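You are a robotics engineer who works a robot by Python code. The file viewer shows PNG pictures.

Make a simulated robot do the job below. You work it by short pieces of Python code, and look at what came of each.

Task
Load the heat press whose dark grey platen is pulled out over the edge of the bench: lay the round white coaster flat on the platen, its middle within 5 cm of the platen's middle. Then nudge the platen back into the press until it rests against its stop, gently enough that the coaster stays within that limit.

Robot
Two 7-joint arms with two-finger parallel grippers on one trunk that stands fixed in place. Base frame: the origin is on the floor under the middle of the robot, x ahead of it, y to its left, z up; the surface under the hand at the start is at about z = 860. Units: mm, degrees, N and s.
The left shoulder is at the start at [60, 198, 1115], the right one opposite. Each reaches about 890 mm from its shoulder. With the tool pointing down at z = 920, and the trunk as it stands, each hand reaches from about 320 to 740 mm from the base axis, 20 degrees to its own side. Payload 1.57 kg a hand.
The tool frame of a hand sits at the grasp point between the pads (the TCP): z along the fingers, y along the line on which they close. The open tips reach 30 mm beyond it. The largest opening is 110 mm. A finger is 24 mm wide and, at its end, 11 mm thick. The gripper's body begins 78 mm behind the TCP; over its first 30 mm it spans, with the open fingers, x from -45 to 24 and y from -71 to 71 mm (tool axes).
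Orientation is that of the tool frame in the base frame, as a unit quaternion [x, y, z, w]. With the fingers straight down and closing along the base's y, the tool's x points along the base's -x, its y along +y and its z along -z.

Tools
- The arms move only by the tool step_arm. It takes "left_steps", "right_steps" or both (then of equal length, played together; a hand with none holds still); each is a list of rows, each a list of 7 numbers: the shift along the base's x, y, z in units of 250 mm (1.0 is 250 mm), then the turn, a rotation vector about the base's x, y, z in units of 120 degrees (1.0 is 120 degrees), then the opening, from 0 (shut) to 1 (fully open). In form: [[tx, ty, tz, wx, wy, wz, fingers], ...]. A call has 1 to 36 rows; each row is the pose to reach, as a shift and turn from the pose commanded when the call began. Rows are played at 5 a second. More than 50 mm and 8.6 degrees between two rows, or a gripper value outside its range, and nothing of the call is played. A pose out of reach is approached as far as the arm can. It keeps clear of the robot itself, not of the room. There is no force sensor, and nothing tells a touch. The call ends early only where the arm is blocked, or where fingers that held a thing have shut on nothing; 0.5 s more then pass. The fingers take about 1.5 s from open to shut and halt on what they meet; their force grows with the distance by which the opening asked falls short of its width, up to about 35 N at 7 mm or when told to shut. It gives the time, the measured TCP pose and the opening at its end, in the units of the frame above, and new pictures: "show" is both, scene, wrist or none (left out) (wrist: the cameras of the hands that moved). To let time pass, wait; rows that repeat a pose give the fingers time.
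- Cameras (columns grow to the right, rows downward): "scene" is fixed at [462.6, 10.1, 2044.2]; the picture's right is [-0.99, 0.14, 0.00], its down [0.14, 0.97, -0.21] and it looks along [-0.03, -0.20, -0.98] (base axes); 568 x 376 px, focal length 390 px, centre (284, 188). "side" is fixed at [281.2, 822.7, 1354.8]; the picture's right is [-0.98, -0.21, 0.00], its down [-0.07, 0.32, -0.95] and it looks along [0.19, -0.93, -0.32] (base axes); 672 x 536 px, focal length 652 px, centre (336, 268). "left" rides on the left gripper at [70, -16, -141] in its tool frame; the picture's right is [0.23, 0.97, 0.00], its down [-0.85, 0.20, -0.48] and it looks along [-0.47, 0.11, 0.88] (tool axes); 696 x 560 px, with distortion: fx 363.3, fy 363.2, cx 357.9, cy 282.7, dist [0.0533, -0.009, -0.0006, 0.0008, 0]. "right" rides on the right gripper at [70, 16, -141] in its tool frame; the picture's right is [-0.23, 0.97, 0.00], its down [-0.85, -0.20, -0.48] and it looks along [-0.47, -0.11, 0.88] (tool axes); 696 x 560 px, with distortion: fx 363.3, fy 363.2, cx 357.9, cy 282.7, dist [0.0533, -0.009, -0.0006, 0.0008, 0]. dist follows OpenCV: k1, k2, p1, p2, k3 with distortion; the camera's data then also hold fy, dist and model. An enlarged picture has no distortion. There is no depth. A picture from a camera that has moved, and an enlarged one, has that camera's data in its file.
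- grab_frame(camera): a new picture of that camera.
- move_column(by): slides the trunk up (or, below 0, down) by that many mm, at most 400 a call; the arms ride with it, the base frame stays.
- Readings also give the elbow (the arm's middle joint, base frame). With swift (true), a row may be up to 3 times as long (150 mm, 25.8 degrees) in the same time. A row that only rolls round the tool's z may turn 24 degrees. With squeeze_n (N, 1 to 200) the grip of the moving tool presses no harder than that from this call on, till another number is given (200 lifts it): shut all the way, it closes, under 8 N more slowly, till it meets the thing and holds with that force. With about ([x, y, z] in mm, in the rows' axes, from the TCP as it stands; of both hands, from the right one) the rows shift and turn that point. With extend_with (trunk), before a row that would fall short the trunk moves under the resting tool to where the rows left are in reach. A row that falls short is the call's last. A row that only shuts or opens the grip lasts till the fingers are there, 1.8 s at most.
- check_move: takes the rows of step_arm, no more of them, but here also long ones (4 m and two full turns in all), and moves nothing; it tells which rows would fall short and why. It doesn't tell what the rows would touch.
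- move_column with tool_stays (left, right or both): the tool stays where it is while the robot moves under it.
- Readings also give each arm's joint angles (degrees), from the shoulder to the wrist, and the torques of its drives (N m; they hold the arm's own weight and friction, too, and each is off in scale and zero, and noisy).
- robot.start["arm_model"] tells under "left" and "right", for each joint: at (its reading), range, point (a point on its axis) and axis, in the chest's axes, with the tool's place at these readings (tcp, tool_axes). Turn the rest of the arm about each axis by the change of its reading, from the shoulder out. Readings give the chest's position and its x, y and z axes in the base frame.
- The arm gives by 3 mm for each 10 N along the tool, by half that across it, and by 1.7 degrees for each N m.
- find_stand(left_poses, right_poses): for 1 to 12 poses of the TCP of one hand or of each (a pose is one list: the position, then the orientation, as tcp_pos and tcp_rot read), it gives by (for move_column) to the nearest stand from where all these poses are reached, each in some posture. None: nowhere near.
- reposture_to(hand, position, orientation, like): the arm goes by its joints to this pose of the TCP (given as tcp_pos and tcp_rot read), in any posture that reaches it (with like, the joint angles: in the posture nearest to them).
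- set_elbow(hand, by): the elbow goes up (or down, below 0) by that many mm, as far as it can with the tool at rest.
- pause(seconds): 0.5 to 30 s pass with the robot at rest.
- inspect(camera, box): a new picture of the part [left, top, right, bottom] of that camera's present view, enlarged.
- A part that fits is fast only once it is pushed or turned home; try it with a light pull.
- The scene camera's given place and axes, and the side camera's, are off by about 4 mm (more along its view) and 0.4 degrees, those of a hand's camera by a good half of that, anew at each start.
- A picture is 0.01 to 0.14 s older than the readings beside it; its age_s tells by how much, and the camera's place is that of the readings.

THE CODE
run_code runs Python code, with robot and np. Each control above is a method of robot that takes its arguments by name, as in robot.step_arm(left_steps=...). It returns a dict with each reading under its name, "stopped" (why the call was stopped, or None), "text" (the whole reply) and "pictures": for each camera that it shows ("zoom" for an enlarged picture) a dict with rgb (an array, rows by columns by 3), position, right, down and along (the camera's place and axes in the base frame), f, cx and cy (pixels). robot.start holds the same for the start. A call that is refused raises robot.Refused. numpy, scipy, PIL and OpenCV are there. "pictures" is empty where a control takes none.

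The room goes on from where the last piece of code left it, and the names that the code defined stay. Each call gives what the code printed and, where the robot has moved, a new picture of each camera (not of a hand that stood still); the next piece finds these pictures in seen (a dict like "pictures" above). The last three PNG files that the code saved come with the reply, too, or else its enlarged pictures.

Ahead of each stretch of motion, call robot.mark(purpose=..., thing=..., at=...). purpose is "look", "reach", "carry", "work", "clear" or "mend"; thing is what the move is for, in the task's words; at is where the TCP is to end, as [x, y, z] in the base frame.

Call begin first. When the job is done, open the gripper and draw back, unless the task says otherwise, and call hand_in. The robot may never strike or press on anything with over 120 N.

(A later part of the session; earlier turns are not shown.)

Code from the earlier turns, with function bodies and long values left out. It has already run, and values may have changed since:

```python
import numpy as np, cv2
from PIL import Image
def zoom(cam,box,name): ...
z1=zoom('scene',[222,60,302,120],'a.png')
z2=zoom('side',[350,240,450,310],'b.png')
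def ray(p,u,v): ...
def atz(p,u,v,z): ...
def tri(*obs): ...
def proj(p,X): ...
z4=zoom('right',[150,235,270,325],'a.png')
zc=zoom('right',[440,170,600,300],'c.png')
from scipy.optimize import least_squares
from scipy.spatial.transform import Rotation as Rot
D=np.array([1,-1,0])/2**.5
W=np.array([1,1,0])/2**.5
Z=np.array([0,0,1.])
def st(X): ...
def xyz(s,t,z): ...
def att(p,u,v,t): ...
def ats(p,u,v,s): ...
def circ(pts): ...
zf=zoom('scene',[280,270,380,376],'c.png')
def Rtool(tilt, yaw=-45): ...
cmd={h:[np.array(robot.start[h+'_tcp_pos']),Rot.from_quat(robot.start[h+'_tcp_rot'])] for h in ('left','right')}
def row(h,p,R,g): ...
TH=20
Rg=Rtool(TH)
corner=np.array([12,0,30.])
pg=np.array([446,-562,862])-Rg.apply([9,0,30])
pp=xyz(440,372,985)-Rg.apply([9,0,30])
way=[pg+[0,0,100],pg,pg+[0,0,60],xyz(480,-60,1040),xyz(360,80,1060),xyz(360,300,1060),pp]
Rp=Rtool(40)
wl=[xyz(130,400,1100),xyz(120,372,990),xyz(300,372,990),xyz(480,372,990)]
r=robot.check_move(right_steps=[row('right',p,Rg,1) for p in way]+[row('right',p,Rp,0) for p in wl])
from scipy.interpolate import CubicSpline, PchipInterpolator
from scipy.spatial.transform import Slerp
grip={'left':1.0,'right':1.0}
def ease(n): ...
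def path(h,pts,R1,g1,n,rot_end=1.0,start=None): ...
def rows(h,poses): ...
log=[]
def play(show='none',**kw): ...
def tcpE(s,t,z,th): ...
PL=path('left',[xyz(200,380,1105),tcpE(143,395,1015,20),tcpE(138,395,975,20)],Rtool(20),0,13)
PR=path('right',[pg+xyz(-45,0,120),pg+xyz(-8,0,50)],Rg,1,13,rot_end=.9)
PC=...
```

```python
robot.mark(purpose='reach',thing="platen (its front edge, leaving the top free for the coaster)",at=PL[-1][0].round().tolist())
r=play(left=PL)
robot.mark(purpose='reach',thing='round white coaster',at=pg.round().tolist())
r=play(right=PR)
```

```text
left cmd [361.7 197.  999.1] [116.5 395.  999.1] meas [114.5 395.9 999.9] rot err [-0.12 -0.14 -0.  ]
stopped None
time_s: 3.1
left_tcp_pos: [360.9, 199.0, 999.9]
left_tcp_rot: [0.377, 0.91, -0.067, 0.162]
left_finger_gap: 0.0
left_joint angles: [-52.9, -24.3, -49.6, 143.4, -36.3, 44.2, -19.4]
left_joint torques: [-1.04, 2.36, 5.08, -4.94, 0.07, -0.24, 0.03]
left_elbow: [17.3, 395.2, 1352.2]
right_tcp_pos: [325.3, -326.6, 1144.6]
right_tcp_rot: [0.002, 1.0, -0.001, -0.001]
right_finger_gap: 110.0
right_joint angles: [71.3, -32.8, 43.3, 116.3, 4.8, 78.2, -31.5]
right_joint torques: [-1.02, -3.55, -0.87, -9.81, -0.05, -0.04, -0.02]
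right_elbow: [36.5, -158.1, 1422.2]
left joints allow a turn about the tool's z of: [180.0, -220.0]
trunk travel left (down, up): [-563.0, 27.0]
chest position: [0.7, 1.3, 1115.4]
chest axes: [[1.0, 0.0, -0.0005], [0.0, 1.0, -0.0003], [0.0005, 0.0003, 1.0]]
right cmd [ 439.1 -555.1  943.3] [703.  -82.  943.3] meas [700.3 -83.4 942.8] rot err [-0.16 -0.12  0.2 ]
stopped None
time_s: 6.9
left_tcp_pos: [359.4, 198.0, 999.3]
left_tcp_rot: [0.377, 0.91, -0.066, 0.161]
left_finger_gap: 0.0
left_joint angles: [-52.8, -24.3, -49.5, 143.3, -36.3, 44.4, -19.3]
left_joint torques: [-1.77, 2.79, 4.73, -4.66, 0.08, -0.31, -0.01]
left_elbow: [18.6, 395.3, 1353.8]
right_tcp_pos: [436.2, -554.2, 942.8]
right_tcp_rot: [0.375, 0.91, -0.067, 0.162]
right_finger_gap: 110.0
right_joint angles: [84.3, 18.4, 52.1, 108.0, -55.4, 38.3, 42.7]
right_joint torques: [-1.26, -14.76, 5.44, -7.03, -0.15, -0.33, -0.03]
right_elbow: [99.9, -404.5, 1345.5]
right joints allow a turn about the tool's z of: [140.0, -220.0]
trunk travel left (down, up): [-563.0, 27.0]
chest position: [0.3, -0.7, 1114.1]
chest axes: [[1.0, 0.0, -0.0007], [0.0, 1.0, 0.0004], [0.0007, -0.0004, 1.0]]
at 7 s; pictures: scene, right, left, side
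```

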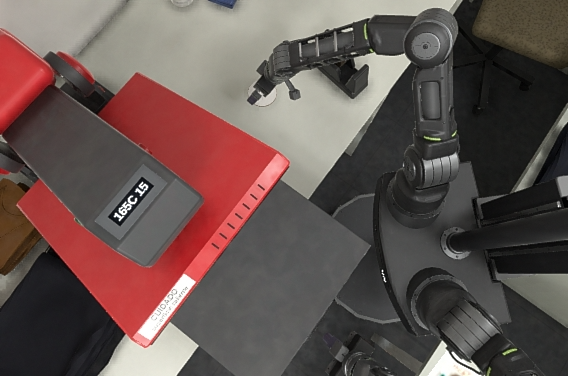

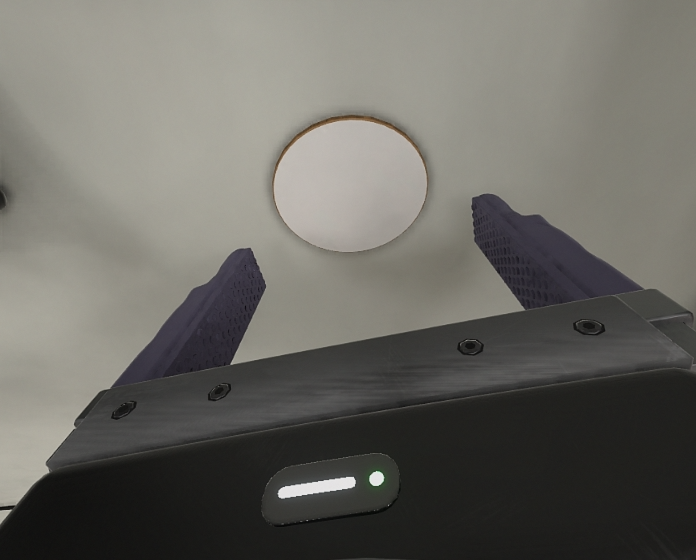

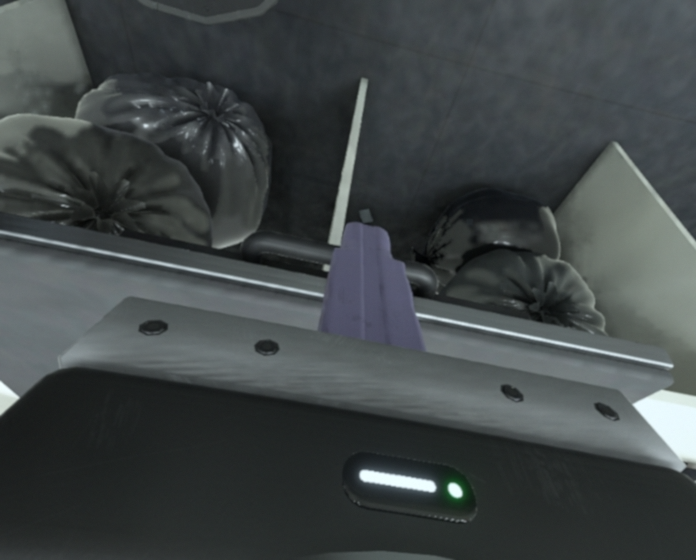

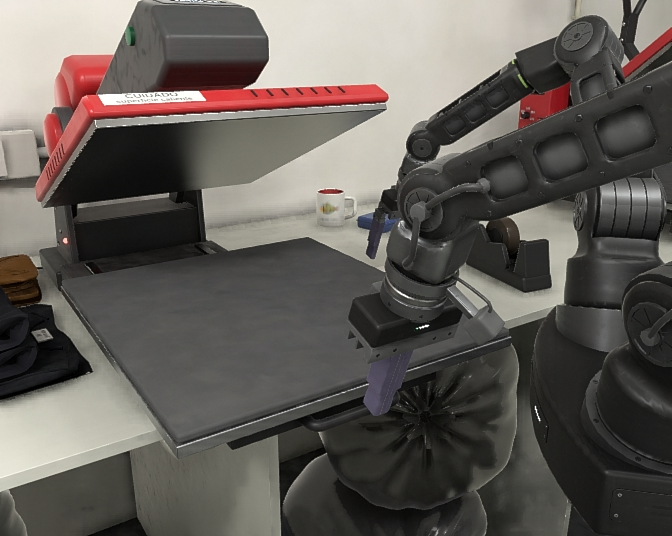

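```python
S1=dict(seen)
y1=zoom('right',[255,105,450,262],'a.png')
y2=zoom('scene',[222,60,302,120],'b.png')
y3=zoom('side',[345,205,425,270],'c.png')
from scipy.ndimage import map_coordinates, gaussian_filter
def rim(p,c,z,R,angs,span=5):
    im=gaussian_filter(p['rgb'][:,:,2].astype(float),0.8);out=[]
    for a in np.radians(angs):
        rr_=np.linspace(R-span,R+span,201)
        uv=np.array([proj(p,[c[0]+r*np.cos(a),c[1]+r*np.sin(a),z]) for r in rr_])
        v=map_coordinates(im,[uv[:,1]-.5,uv[:,0]-.5],order=1)
        if v[:20].mean()<100: continue
        g=-np.gradient(v);i=np.argmax(gaussian_filter(g,3))
        out.append(uv[i])
    return np.array(out)
def rcirc(p,uv,z):
    pts=np.array([atz(p,*q,z) for q in uv])[:,:2]
    r=least_squares(lambda c:np.linalg.norm(pts-c[:2],axis=1)-c[2],[446,-562,46],loss='cauchy',f_scale=.2)
    return r.x.round(2),np.median(np.abs(r.fun)).round(2)
c0=circ([atz(S1['right'],*q,864) for q in [(350,120),(274,187),(427,183),(350,252)]]);print(c0)
U1=rim(y1,c0[0],864,c0[0][2],range(0,360,4));U4=rim(z4,(445.5,-564.1),864,46.4,range(0,360,4),3)
Us=rim(z1,(450.3,-561),864,46.4,range(0,360,4),3);Ud=rim(z2,(447.4,-576.3),864,47.2,range(0,360,4),3)
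for z in (860,862,864,866,868):
    print(z,rcirc(y1,U1,z),rcirc(z4,U4,z),rcirc(z1,Us,z),rcirc(z2,Ud,z))
```

```text
{'position': array([ 366.5, -461.6, 1050.6]), 'right': array([0.837 , 0.5417, 0.0772]), 'down': array([ 0.3131, -0.5899,  0.7443]), 'along': array([ 0.4488, -0.5989, -0.6633]), 'f': 1301.9, 'cx': 367.2, 'cy': 632.1, 'age_s': 0.047, 'rgb': (562, 696, 3)}
{'position': array([ 462.6,   10.1, 2044.2]), 'right': array([-0.9895,  0.1448,  0.    ]), 'down': array([ 0.1417,  0.968 , -0.207 ]), 'along': array([-0.03  , -0.2049, -0.9783]), 'f': 2445.9, 'cx': 421.9, 'cy': 802.1, 'age_s': 0.037, 'rgb': (376, 568, 3)}
{'position': array([ 281.2,  822.7, 1354.8]), 'right': array([-0.9786, -0.2057,  0.    ]), 'down': array([-0.0666,  0.3168, -0.9462]), 'along': array([ 0.1946, -0.9259, -0.3237]), 'f': 5379.3, 'cx': -68.1, 'cy': 519.5, 'age_s': 0.046, 'rgb': (536, 672, 3)}
(array([ 446.4, -565.8,   46.1]), np.float64(0.09))
860 (array([ 448.04, -567.97,   47.04]), np.float64(0.03)) (array([ 447.18, -566.73,   46.66]), np.float64(0.03)) (array([ 450.46, -562.76,   46.42]), np.float64(0.05)) (array([ 448.56, -588.21,   47.37]), np.float64(0.1))
862 (array([ 447.18, -566.85,   46.54]), np.float64(0.03)) (array([ 446.28, -565.54,   46.44]), np.float64(0.03)) (array([ 450.48, -561.79,   46.34]), np.float64(0.05)) (array([ 447.88, -582.51,   47.18]), np.float64(0.1))
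864 (array([ 446.33, -565.74,   46.05]), np.float64(0.03)) (array([ 445.38, -564.34,   46.23]), np.float64(0.03)) (array([ 450.5 , -560.82,   46.27]), np.float64(0.05)) (array([ 447.2 , -576.81,   46.99]), np.float64(0.1))
866 (array([ 445.47, -564.62,   45.56]), np.float64(0.03)) (array([ 444.49, -563.14,   46.01]), np.float64(0.03)) (array([ 450.52, -559.86,   46.19]), np.float64(0.05)) (array([ 446.53, -571.1 ,   46.8 ]), np.float64(0.1))
868 (array([ 444.62, -563.5 ,   45.06]), np.float64(0.03)) (array([ 443.59, -561.95,   45.79]), np.float64(0.03)) (array([ 450.54, -558.89,   46.11]), np.float64(0.05)) (array([ 445.85, -565.4 ,   46.6 ]), np.float64(0.1))
at 7 s; pictures: a.png, b.png, c.png
```

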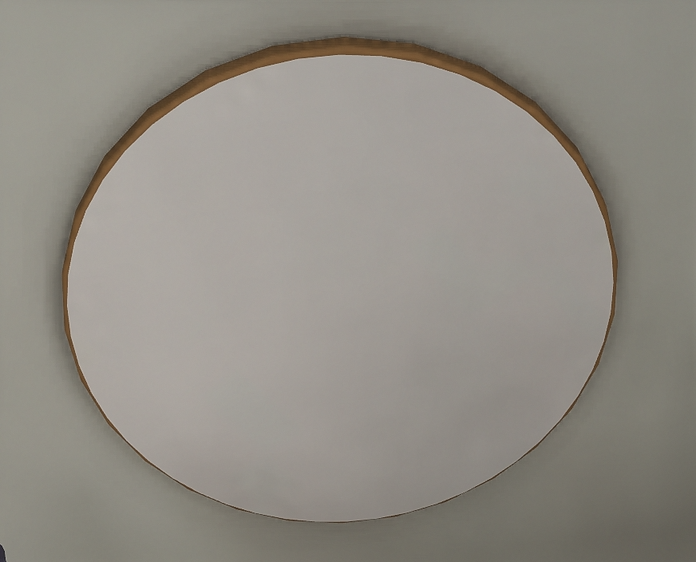

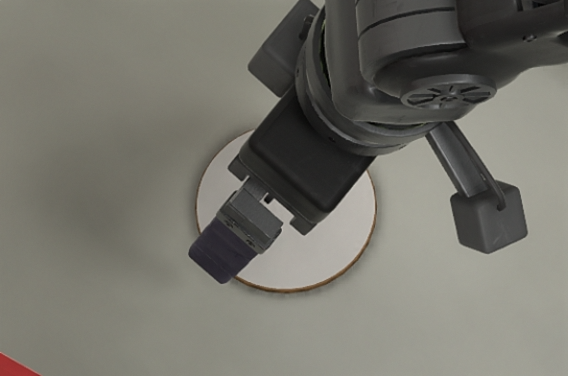

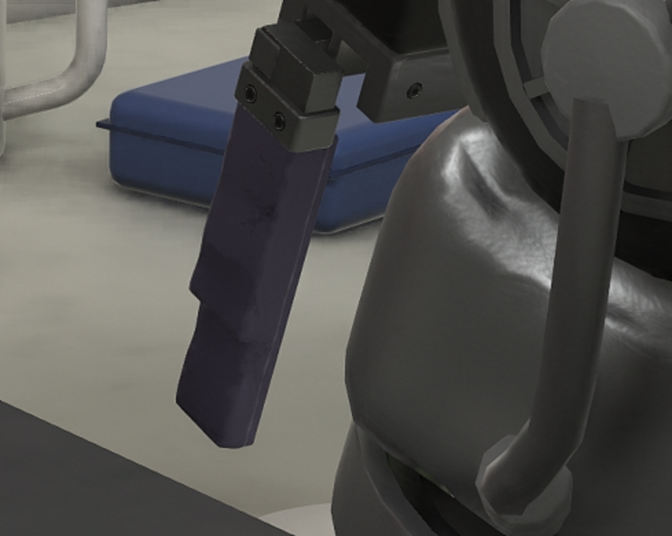

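```python
p0=np.array(robot.start['right_tcp_pos']);R0=Rot.from_quat(robot.start['right_tcp_rot'])
for p,y in ((z4,-55),(zc,55)):
    for x in (12,-12): print(x,y,proj(p,p0+R0.apply([x,y,30])).round(1))
for p,q in ((z4,(581,89)),(z4,(673,318)),(zc,(148,119)),(zc,(159,312))):
    o,d=ray(p,*q);o=R0.inv().apply(o-p0);d=R0.inv().apply(d);print((o+d*(30-o[2])/d[2]).round(2))
c=np.array([446.85,-566.4]);
o,d=ray(y1,345,37)
for z in (857,858,859,860): print(z,np.linalg.norm(atz(y1,345,37,z)[:2]-c),np.linalg.norm(atz(y1,618,265,z+3)[:2]-c),np.linalg.norm(atz(y1,61,280,z+3)[:2]-c))
print(st([*c,0]))
print('side band',[st(att(z2,*q,-84.5+33)) for q in [(370,288),(370,300)]])
y4=zoom('right',[225,235,295,300],'a.png')
y5=zoom('right',[450,185,520,250],'b.png')
for i in range(3):
    r=robot.grab_frame(camera='right');print(r['text'][:400])
```

```text
12 -55 [553.8  92.6]
-12 -55 [650.4 330. ]
12 55 [115.9 129.6]
-12 55 [133.8 327.5]
[ 11.78 -52.64  30.  ]
[-11.29 -52.6   30.  ]
[12.4 58.5 30. ]
[-10.71  57.99  30.  ]
857 46.39718170561612 47.74800868554984 47.598076000268506
858 46.835919955487086 47.55647724018694 47.541797107132325
859 47.27476586638578 47.375059309436935 47.49488761511388
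860 47.713716467681984 47.20387150080068 47.457375307922746
[716.5 -84.5   0. ]
side band [array([624.7, -51.5, 888.2]), array([624.5, -51.5, 884.3])]
{'position': array([ 366.5, -461.6, 1050.6]), 'right': array([0.837 , 0.5417, 0.0772]), 'down': array([ 0.3131, -0.5899,  0.7443]), 'along': array([ 0.4488, -0.5989, -0.6633]), 'f': 3149.3, 'cx': 1192.4, 'cy': 412.2, 'age_s': 0.047, 'rgb': (562, 696, 3)}
{'position': array([ 366.5, -461.6, 1050.6]), 'right': array([0.837 , 0.5417, 0.0772]), 'down': array([ 0.3131, -0.5899,  0.7443]), 'along': array([ 0.4488, -0.5989, -0.6633]), 'f': 3157.0, 'cx': -745.3, 'cy': 842.4, 'age_s': 0.047, 'rgb': (562, 696, 3)}
taken
taken
taken
at 7 s; pictures: a.png, b.png
```

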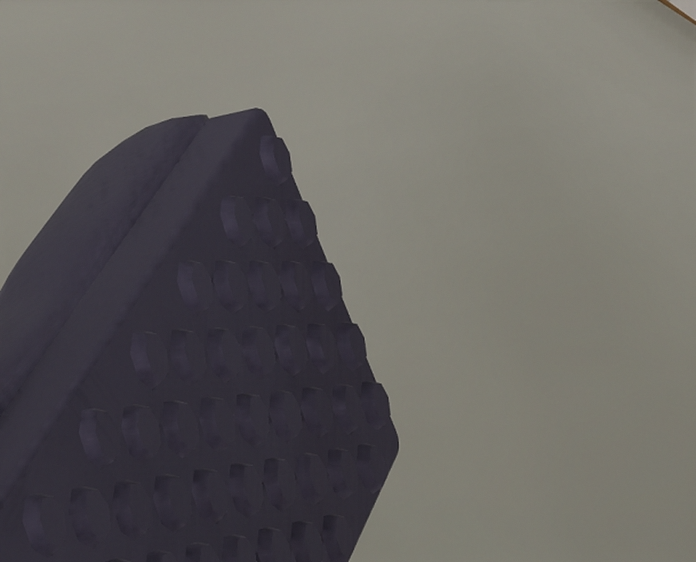

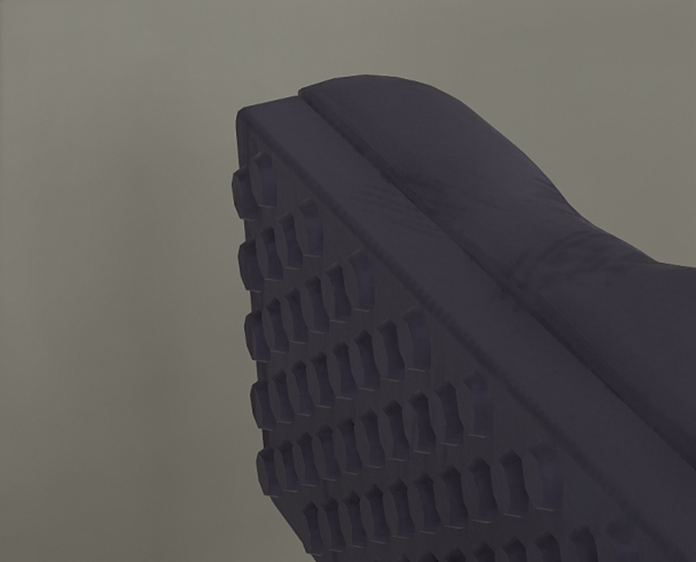

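```python
pg=xyz(718,-85.9,892.3)
robot.mark(purpose='reach',thing='round white coaster',at=pg.round().tolist())
r=play(right=path('right',[pg+xyz(-2,0,16),pg],Rg,1,6))
y6=zoom('right',[215,150,520,350],'a.png')
```

```text
right cmd [ 447.  -568.4  892.3] [718.  -85.9 892.3] meas [716.4 -85.4 892.1] rot err [-0.21 -0.2   0.36]
stopped None
time_s: 8.5
left_tcp_pos: [359.4, 197.9, 999.3]
left_tcp_rot: [0.377, 0.91, -0.066, 0.161]
left_finger_gap: 0.0
left_joint angles: [-52.8, -24.3, -49.5, 143.3, -36.3, 44.4, -19.3]
left_joint torques: [-1.95, 3.66, 4.7, -5.22, 0.12, -0.31, -0.07]
left_elbow: [18.6, 395.3, 1353.8]
right_tcp_pos: [446.2, -567.0, 892.1]
right_tcp_rot: [0.374, 0.911, -0.067, 0.163]
right_finger_gap: 109.9
right_joint angles: [78.3, 26.5, 44.8, 105.0, -64.8, 35.9, 48.4]
right_joint torques: [-1.39, -16.55, 5.69, -5.52, -0.01, -0.43, -0.02]
right_elbow: [117.7, -432.7, 1310.2]
right joints allow a turn about the tool's z of: [220.0, -220.0]
trunk travel left (down, up): [-563.0, 27.0]
chest position: [0.4, -0.8, 1114.1]
chest axes: [[1.0, 0.0, -0.0008], [0.0, 1.0, 0.0005], [0.0008, -0.0005, 1.0]]
{'position': array([ 377.2, -474. ,  999.2]), 'right': array([0.8376, 0.5407, 0.0777]), 'down': array([ 0.3121, -0.5903,  0.7444]), 'along': array([ 0.4484, -0.5993, -0.6632]), 'f': 837.0, 'cx': 326.7, 'cy': 355.2, 'age_s': 0.032, 'rgb': (562, 696, 3)}
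at 8 s; pictures: scene, right, side, a.png
```

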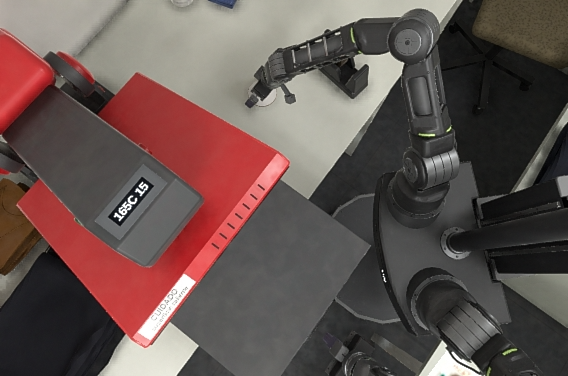

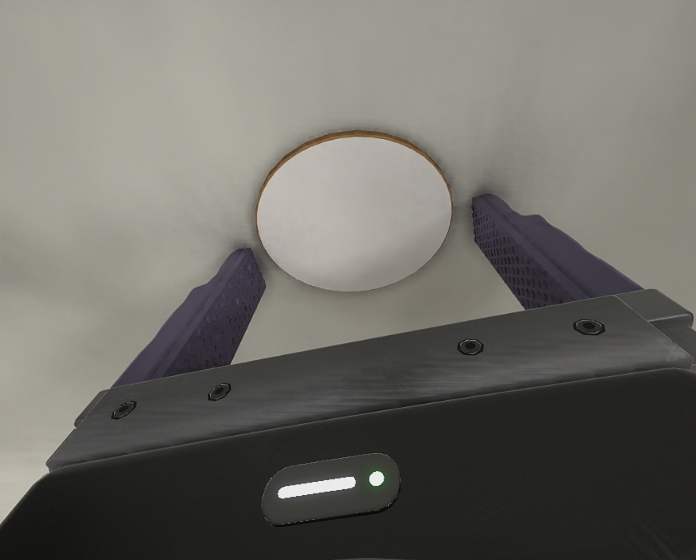

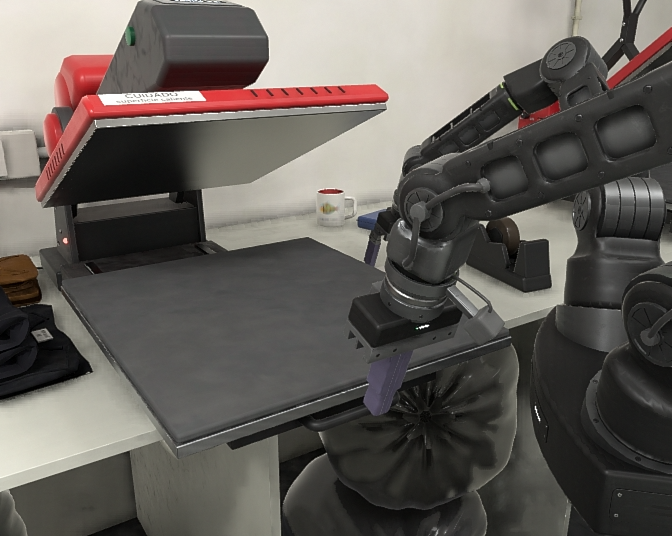

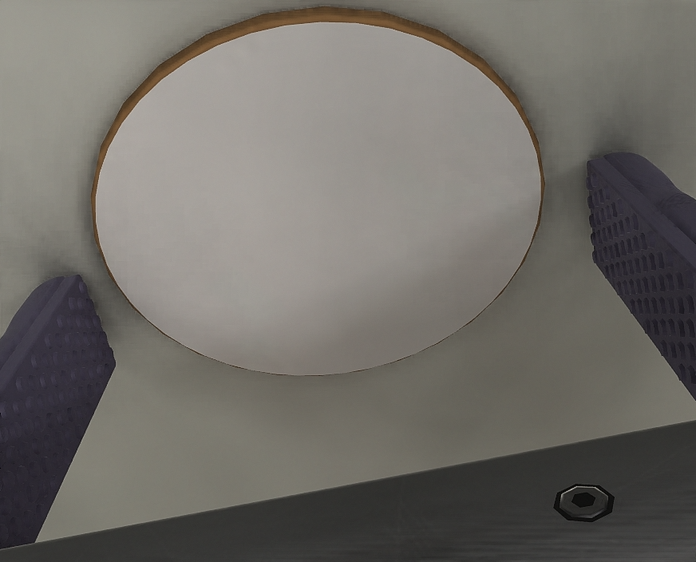

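```python
U6=rim(y6,(446.8,-566.4),863,46.35,range(0,360,4))
for z in (861,862,863,864): print(z,rcirc(y6,U6,z),st([*rcirc(y6,U6,z)[0][:2],0]))
print(st(atz(y6,79,275,860)),st(atz(y6,587,162,860)))
```

```text
861 (array([ 448.34, -566.39,   46.8 ]), np.float64(0.04)) [717.5 -83.5   0. ]
862 (array([ 447.82, -565.72,   46.46]), np.float64(0.04)) [716.7 -83.4   0. ]
863 (array([ 447.31, -565.05,   46.12]), np.float64(0.04)) [715.8 -83.3   0. ]
864 (array([ 446.79, -564.38,   45.78]), np.float64(0.04)) [715.  -83.1   0. ]
[ 715.4 -137.6  860. ] [715.  -26.9 860. ]
at 8 s; pictures: none, as the robot has not moved
```

```python
pg=pg+xyz(-0.7,-0.8,-1.0)
r=play(right=[(pg,Rg,0.97),(pg,Rg,0.0)],squeeze_n=12)
y6=zoom('right',[215,115,520,350],'a.png')
```

```text
right cmd [ 445.9 -568.5  891.3] [717.3 -86.7 891.3] meas [714.5 -88.  893. ] rot err [-0.06 -0.14  0.37]
stopped None
time_s: 10.7
left_tcp_pos: [359.2, 198.2, 999.3]
left_tcp_rot: [0.377, 0.91, -0.067, 0.162]
left_finger_gap: 0.0
left_joint angles: [-52.8, -24.3, -49.5, 143.3, -36.3, 44.4, -19.3]
left_joint torques: [-1.91, 3.04, 4.8, -4.8, 0.09, -0.31, 0.02]
left_elbow: [18.6, 395.3, 1353.8]
right_tcp_pos: [443.0, -567.4, 893.0]
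right_tcp_rot: [0.374, 0.911, -0.066, 0.162]
right_finger_gap: 91.1
right_joint angles: [78.5, 26.3, 44.8, 105.3, -64.6, 35.7, 48.1]
right_joint torques: [-1.4, -14.86, 5.18, -6.3, -0.14, -0.19, -0.02]
right_elbow: [116.1, -431.3, 1313.5]
right joints allow a turn about the tool's z of: [220.0, -220.0]
trunk travel left (down, up): [-563.0, 27.0]
chest position: [0.1, -0.5, 1114.1]
chest axes: [[1.0, 0.0, -0.0006], [0.0, 1.0, 0.0003], [0.0006, -0.0003, 1.0]]
{'position': array([ 373.9, -474.2,  999.9]), 'right': array([0.8359, 0.5434, 0.0771]), 'down': array([ 0.3147, -0.5896,  0.7439]), 'along': array([ 0.4496, -0.5976, -0.6639]), 'f': 837.7, 'cx': 326.7, 'cy': 394.5, 'age_s': 0.052, 'rgb': (562, 696, 3)}
at 11 s; pictures: scene, right, side, a.png
```

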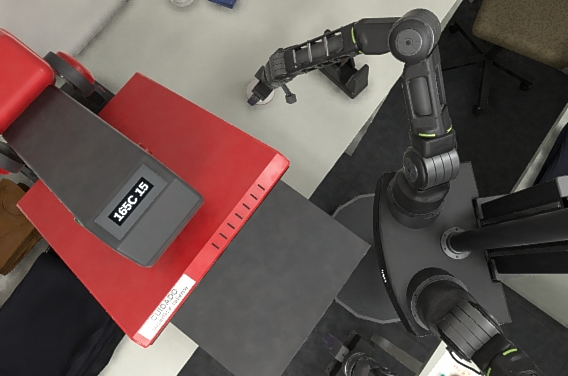

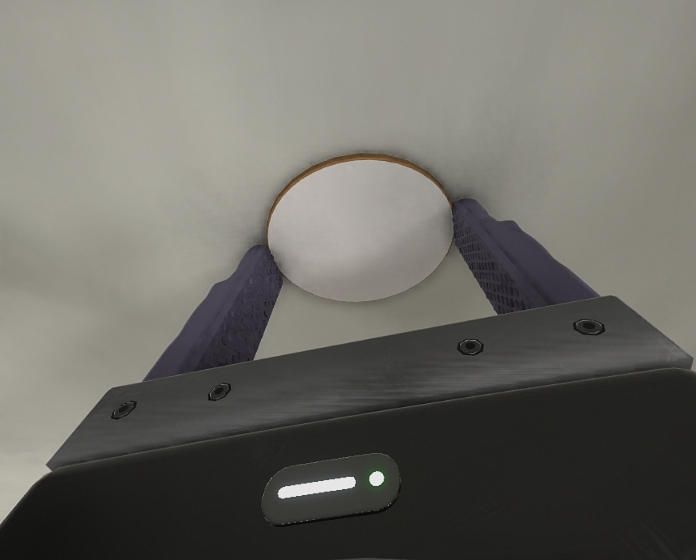

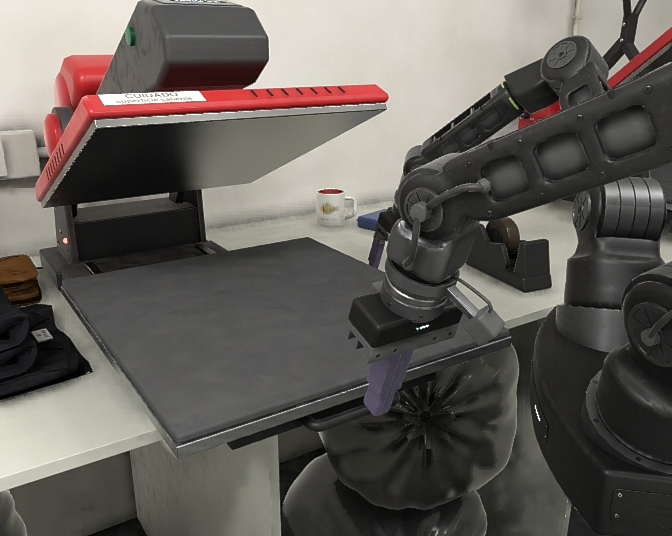

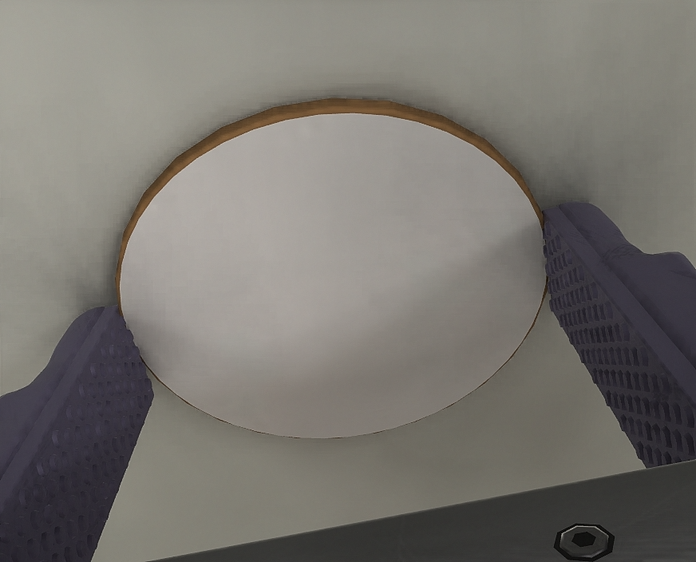

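```python
def fit3(p,uv,x0,R=46.35):
    O=np.array(p['position'],float);Ds=np.array([ray(p,*q)[1] for q in uv])
    def f(x):
        n=Z-np.tan(np.radians(x[3]))*D-np.tan(np.radians(x[4]))*W
        P=O+Ds*(((x[:3]-O)@n)/(Ds@n))[:,None]
        return np.linalg.norm(P-x[:3],axis=1)-R
    r=least_squares(f,[*x0,0,0],loss='cauchy',f_scale=.2)
    return st(r.x[:3]),r.x[3:].round(2),np.median(np.abs(r.fun)).round(2)
c1=circ([atz(y6,*q,863) for q in [(345,113),(120,290),(546,260),(320,438)]]);print(c1)
U7=rim(y6,c1[0],863,c1[0][2],range(0,360,4),3)
print(fit3(y6,U7,[*c1[0][:2],863]),fit3(y1,U1,[446,-566,863]))
print(st(atz(y6,116,308,861)),st(atz(y6,543,210,861)))
y4=zoom('right',[240,225,310,290],'a.png')
y5=zoom('right',[420,185,490,250],'b.png')
y7=zoom('scene',[222,60,302,120],'c.png')
```

```text
(array([ 452.3, -571.9,   46.3]), np.float64(0.01))
(array([724.4, -84.5, 862.9]), array([-0.08,  0.23]), np.float64(0.04)) (array([716.5, -84.6, 862.8]), array([0.01, 0.09]), np.float64(0.03))
[ 713.4 -131.2  861. ] [712.  -38.3 861. ]
{'position': array([ 373.9, -474.2,  999.9]), 'right': array([0.8359, 0.5434, 0.0771]), 'down': array([ 0.3147, -0.5896,  0.7439]), 'along': array([ 0.4496, -0.5976, -0.6639]), 'f': 3149.3, 'cx': 1063.9, 'cy': 498.7, 'age_s': 0.052, 'rgb': (562, 696, 3)}
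{'position': array([ 373.9, -474.2,  999.9]), 'right': array([0.8359, 0.5434, 0.0771]), 'down': array([ 0.3147, -0.5896,  0.7439]), 'along': array([ 0.4496, -0.5976, -0.6639]), 'f': 3157.0, 'cx': -489.5, 'cy': 843.8, 'age_s': 0.052, 'rgb': (562, 696, 3)}
{'position': array([ 462.6,   10.1, 2044.2]), 'right': array([-0.9895,  0.1448,  0.    ]), 'down': array([ 0.1417,  0.968 , -0.207 ]), 'along': array([-0.03  , -0.2049, -0.9783]), 'f': 2445.9, 'cx': 421.9, 'cy': 802.1, 'age_s': 0.042, 'rgb': (376, 568, 3)}
at 11 s; pictures: a.png, b.png, c.png
```

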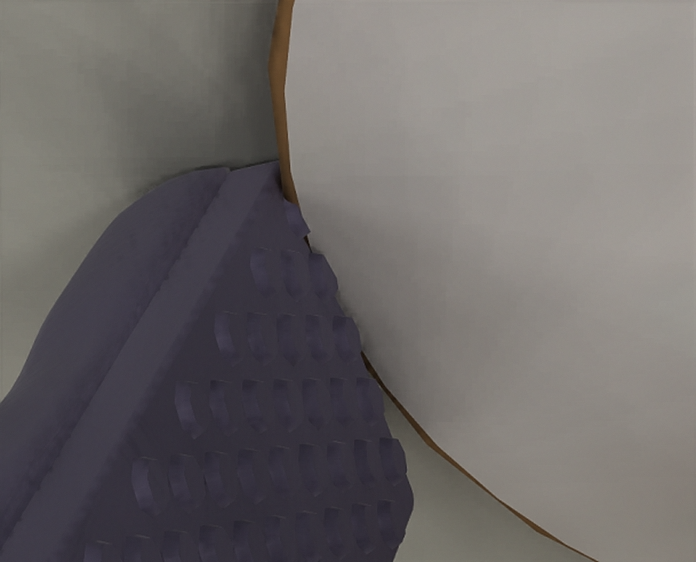

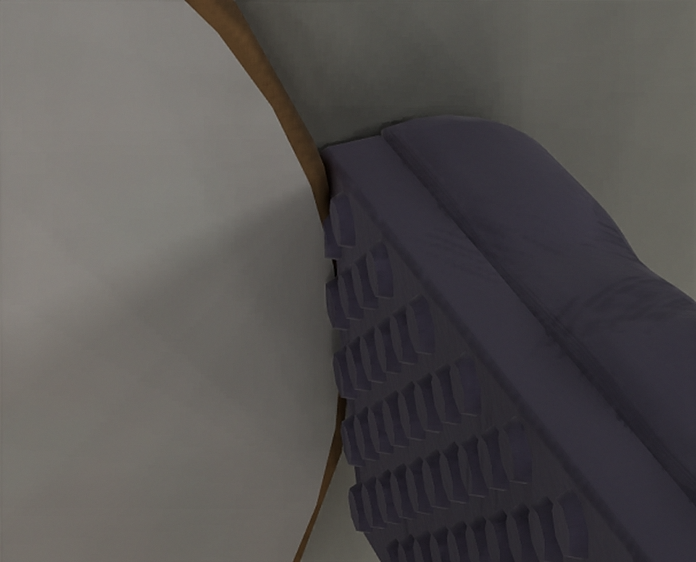

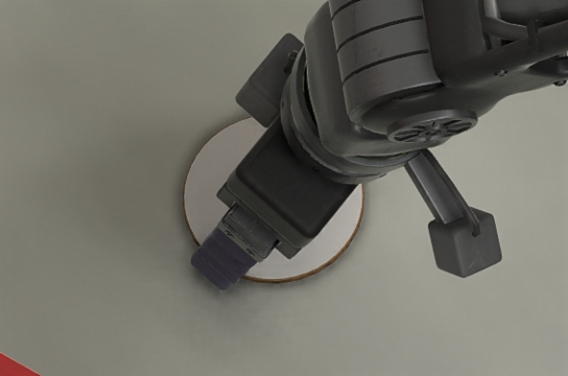

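```python
pg2=pg+xyz(12,0,-0.7)
robot.mark(purpose='mend',thing='round white coaster',at=pg2.round().tolist())
r=play(right=[(pg,Rg,0.96),(pg+xyz(4,0,2.5),Rg,0.96),(pg+xyz(10,0,2.5),Rg,0.96),(pg+xyz(12,0,0.8),Rg,0.96),(pg2,Rg,0.96)])
def look_coaster(guess,z=863,name='a.png',span=5):
    y=robot.inspect(camera='right',box=[215,115,520,350])['pictures']['zoom'];Image.fromarray(y['rgb']).save(name)
    U=rim(y,guess,z,46.35,range(0,360,4),span);print('coaster',fit3(y,U,[*guess[:2],z]),len(U));return y
y6=look_coaster(xyz(724.4,-84.5,0))
```

```text
right cmd [ 454.4 -577.   890.6] [729.3 -86.7 890.6] meas [726.9 -86.7 892.8] rot err [-0.02 -0.04  0.36]
stopped None
time_s: 12.4
left_tcp_pos: [359.3, 198.1, 999.4]
left_tcp_rot: [0.377, 0.91, -0.067, 0.162]
left_finger_gap: 0.0
left_joint angles: [-52.8, -24.3, -49.5, 143.3, -36.3, 44.4, -19.3]
left_joint torques: [-1.78, 2.97, 4.74, -4.64, 0.1, -0.35, -0.01]
left_elbow: [18.6, 395.3, 1353.8]
right_tcp_pos: [452.7, -575.3, 892.8]
right_tcp_rot: [0.374, 0.911, -0.066, 0.161]
right_finger_gap: 105.0
right_joint angles: [77.6, 28.2, 44.6, 102.2, -64.1, 37.2, 46.4]
right_joint torques: [-2.11, -15.95, 5.29, -6.31, -0.27, -0.43, 0.07]
right_elbow: [120.8, -438.7, 1303.3]
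right joints allow a turn about the tool's z of: [220.0, -220.0]
trunk travel left (down, up): [-563.0, 27.0]
chest position: [0.2, -0.6, 1114.2]
chest axes: [[1.0, 0.0, -0.0006], [0.0, 1.0, 0.0003], [0.0006, -0.0003, 1.0]]
coaster (array([724. , -84.4, 862.5]), array([-0.09,  0.15]), np.float64(0.03)) 88
at 12 s; pictures: scene, right, side, a.png
```

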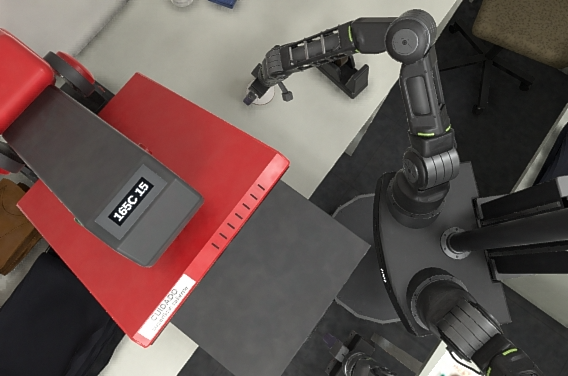

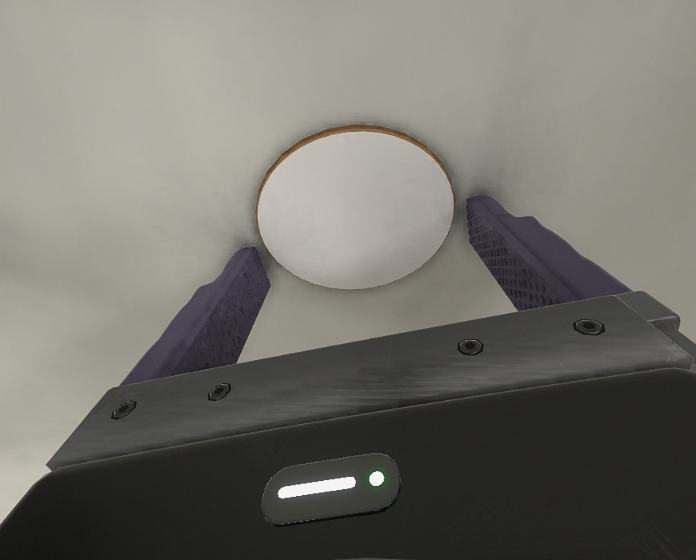

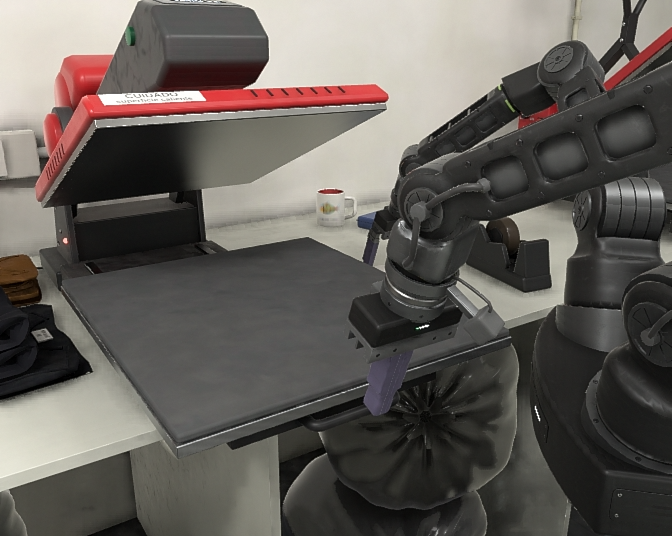

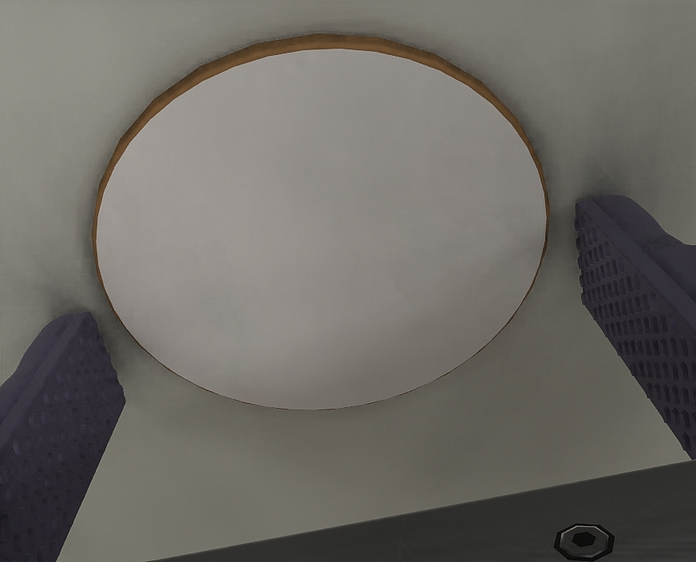

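```python
pg3=pg2+xyz(-1.5,-0.4,2.2)
r=play(right=[(pg3,Rg,0.96),(pg3,Rg,0.0)],squeeze_n=7)
y6=look_coaster(xyz(724.4,-84.5,0),span=8)
```

```text
right cmd [ 453.  -576.2  892.8] [727.8 -87.1 892.8] meas [725.5 -88.4 893.1] rot err [0.19 0.12 0.26]
stopped None
time_s: 14.1
left_tcp_pos: [359.4, 197.9, 999.3]
left_tcp_rot: [0.377, 0.91, -0.066, 0.161]
left_finger_gap: 0.0
left_joint angles: [-52.8, -24.3, -49.5, 143.3, -36.3, 44.4, -19.3]
left_joint torques: [-2.16, 2.7, 4.63, -4.88, 0.1, -0.36, -0.02]
left_elbow: [18.6, 395.3, 1353.8]
right_tcp_pos: [450.5, -575.5, 893.1]
right_tcp_rot: [0.375, 0.911, -0.065, 0.159]
right_finger_gap: 91.3
right_joint angles: [77.7, 28.0, 44.7, 102.3, -63.6, 37.3, 46.0]
right_joint torques: [-1.88, -17.55, 5.8, -6.1, -0.15, -0.31, 0.12]
right_elbow: [120.3, -436.0, 1305.1]
right joints allow a turn about the tool's z of: [220.0, -220.0]
trunk travel left (down, up): [-563.0, 27.0]
chest position: [0.4, -0.8, 1114.1]
chest axes: [[1.0, 0.0, -0.0008], [0.0, 1.0, 0.0006], [0.0008, -0.0006, 1.0]]
coaster (array([725.5, -86.6, 862.3]), array([-0.02,  0.2 ]), np.float64(0.04)) 86
at 14 s; pictures: scene, right, side, a.png
```

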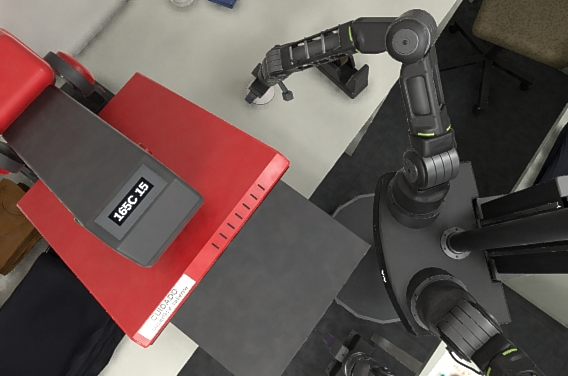

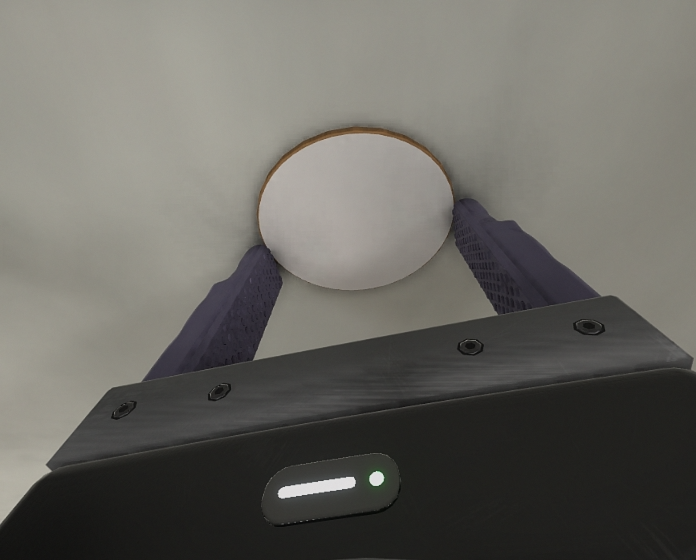

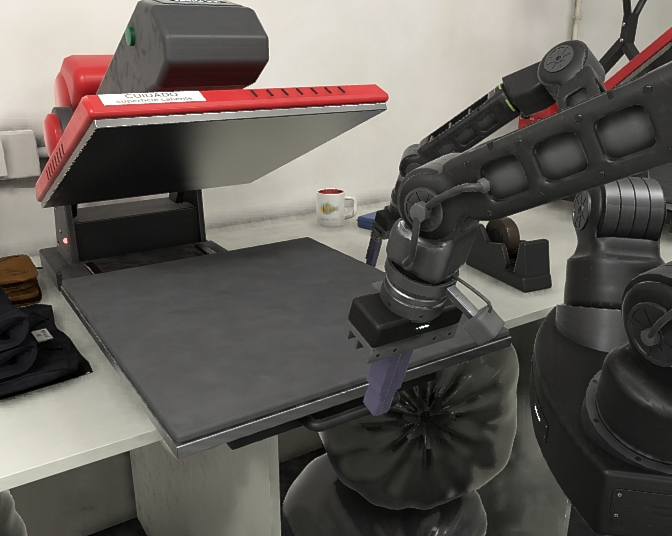

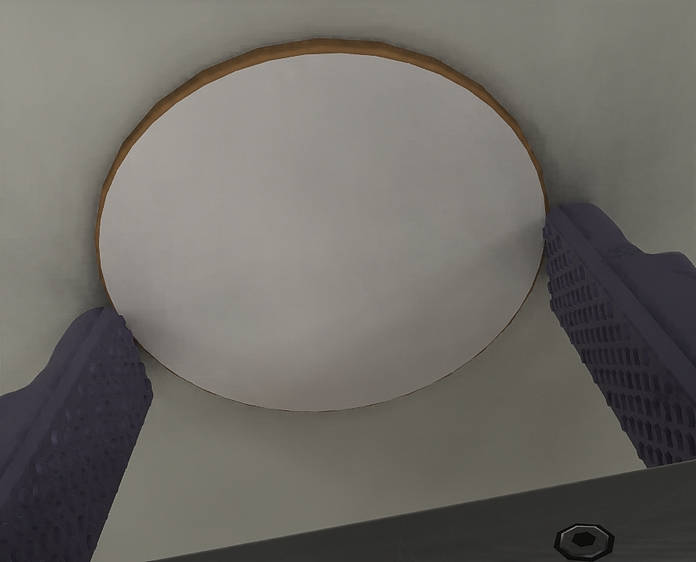

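```python
pp=xyz(440,372,984+32.6)
robot.mark(purpose='carry',thing='round white coaster',at=pp.round().tolist())
r=play(right=path('right',[pg3+xyz(-0.5,0,12),pg3+xyz(-6,0,35)],Rg,0,4))
y6=look_coaster(xyz(719.5,-86.5,0),z=897.5,span=8)
```

```text
right cmd [ 448.8 -572.   927.8] [721.8 -87.1 927.8] meas [720.2 -88.2 929.3] rot err [0.17 0.13 0.37]
stopped None
time_s: 15.4
left_tcp_pos: [359.4, 197.9, 999.3]
left_tcp_rot: [0.377, 0.91, -0.066, 0.161]
left_finger_gap: 0.0
left_joint angles: [-52.8, -24.2, -49.7, 143.4, -36.3, 44.1, -19.4]
left_joint torques: [-1.62, 2.41, 4.92, -5.25, 0.04, -0.3, 0.0]
left_elbow: [20.3, 392.5, 1352.6]
right_tcp_pos: [446.9, -571.6, 929.3]
right_tcp_rot: [0.374, 0.911, -0.065, 0.159]
right_finger_gap: 91.3
right_joint angles: [81.4, 23.8, 49.7, 103.3, -58.7, 39.8, 42.7]
right_joint torques: [-1.35, -16.24, 6.05, -7.04, -0.07, -0.29, -0.07]
right_elbow: [109.6, -424.1, 1324.0]
right joints allow a turn about the tool's z of: [140.0, -220.0]
trunk travel left (down, up): [-563.0, 27.0]
chest position: [1.0, -1.3, 1115.8]
chest axes: [[1.0, 0.0, -0.0008], [0.0, 1.0, 0.0006], [0.0008, -0.0006, 1.0]]
coaster (array([718.8, -84.6, 898. ]), array([0.04, 0.29]), np.float64(0.03)) 90
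at 15 s; pictures: scene, right, side, a.png
```

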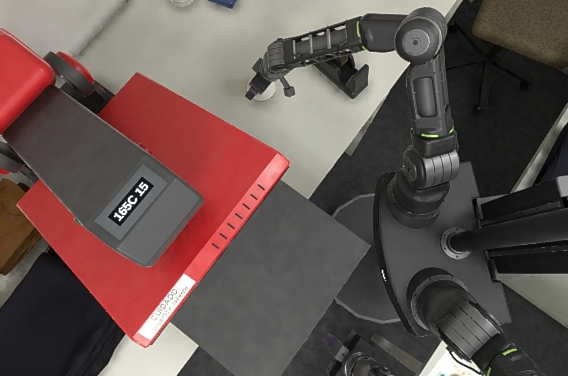

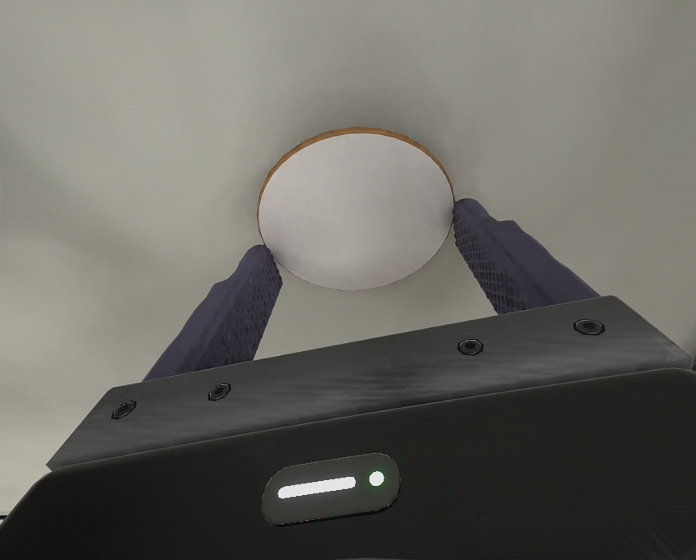

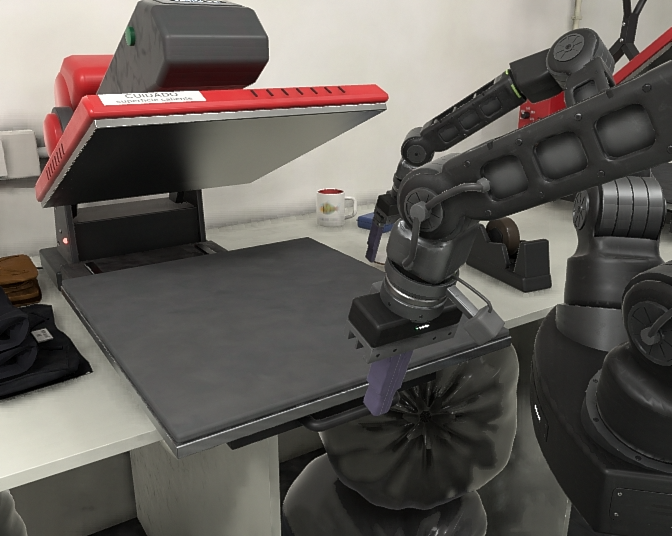

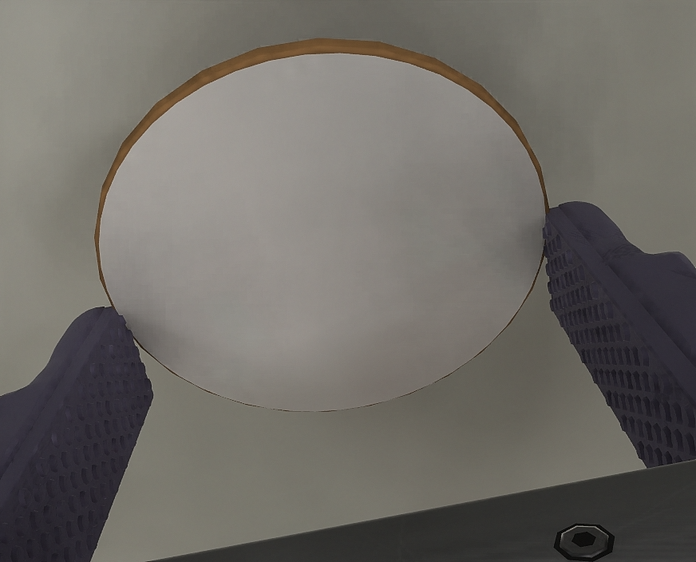

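```python
PC=path('right',[xyz(690,-84,965),xyz(540,-40,1025),xyz(435,60,1052),xyz(398,200,1052),xyz(412,335,1046),xyz(432,372,1031)],Rg,0,23)
print(max(np.linalg.norm(a[0]-b[0]) for a,b in zip(PC,PC[1:])))
print(robot.check_move(right_steps=rows('right',PC+[(pp,Rg,0)]))['text'])
l1=zoom('left',[600,325,696,405],'a.png')
l2=zoom('left',[220,190,470,350],'b.png')
l3=zoom('side',[150,415,220,471],'c.png')
```

```text
49.75852207190521
every row is in reach
{'position': array([ 267.2,  268.7, 1108.4]), 'right': array([ 0.54  ,  0.8382, -0.0755]), 'down': array([ 0.5905, -0.3134,  0.7437]), 'along': array([ 0.5998, -0.4462, -0.6643]), 'f': 2605.3, 'cx': -1663.3, 'cy': -293.5, 'age_s': 0.046, 'rgb': (562, 696, 3)}
{'position': array([ 267.2,  268.7, 1108.4]), 'right': array([ 0.54  ,  0.8382, -0.0755]), 'down': array([ 0.5905, -0.3134,  0.7437]), 'along': array([ 0.5998, -0.4462, -0.6643]), 'f': 1017.7, 'cx': 383.7, 'cy': 316.1, 'age_s': 0.046, 'rgb': (562, 696, 3)}
{'position': array([ 281.2,  822.7, 1354.8]), 'right': array([-0.9786, -0.2057,  0.    ]), 'down': array([-0.0666,  0.3168, -0.9462]), 'along': array([ 0.1946, -0.9259, -0.3237]), 'f': 6243.8, 'cx': 1781.3, 'cy': -1407.0, 'age_s': 0.04, 'rgb': (536, 672, 3)}
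at 15 s; pictures: scene, side, a.png, b.png, c.png
```

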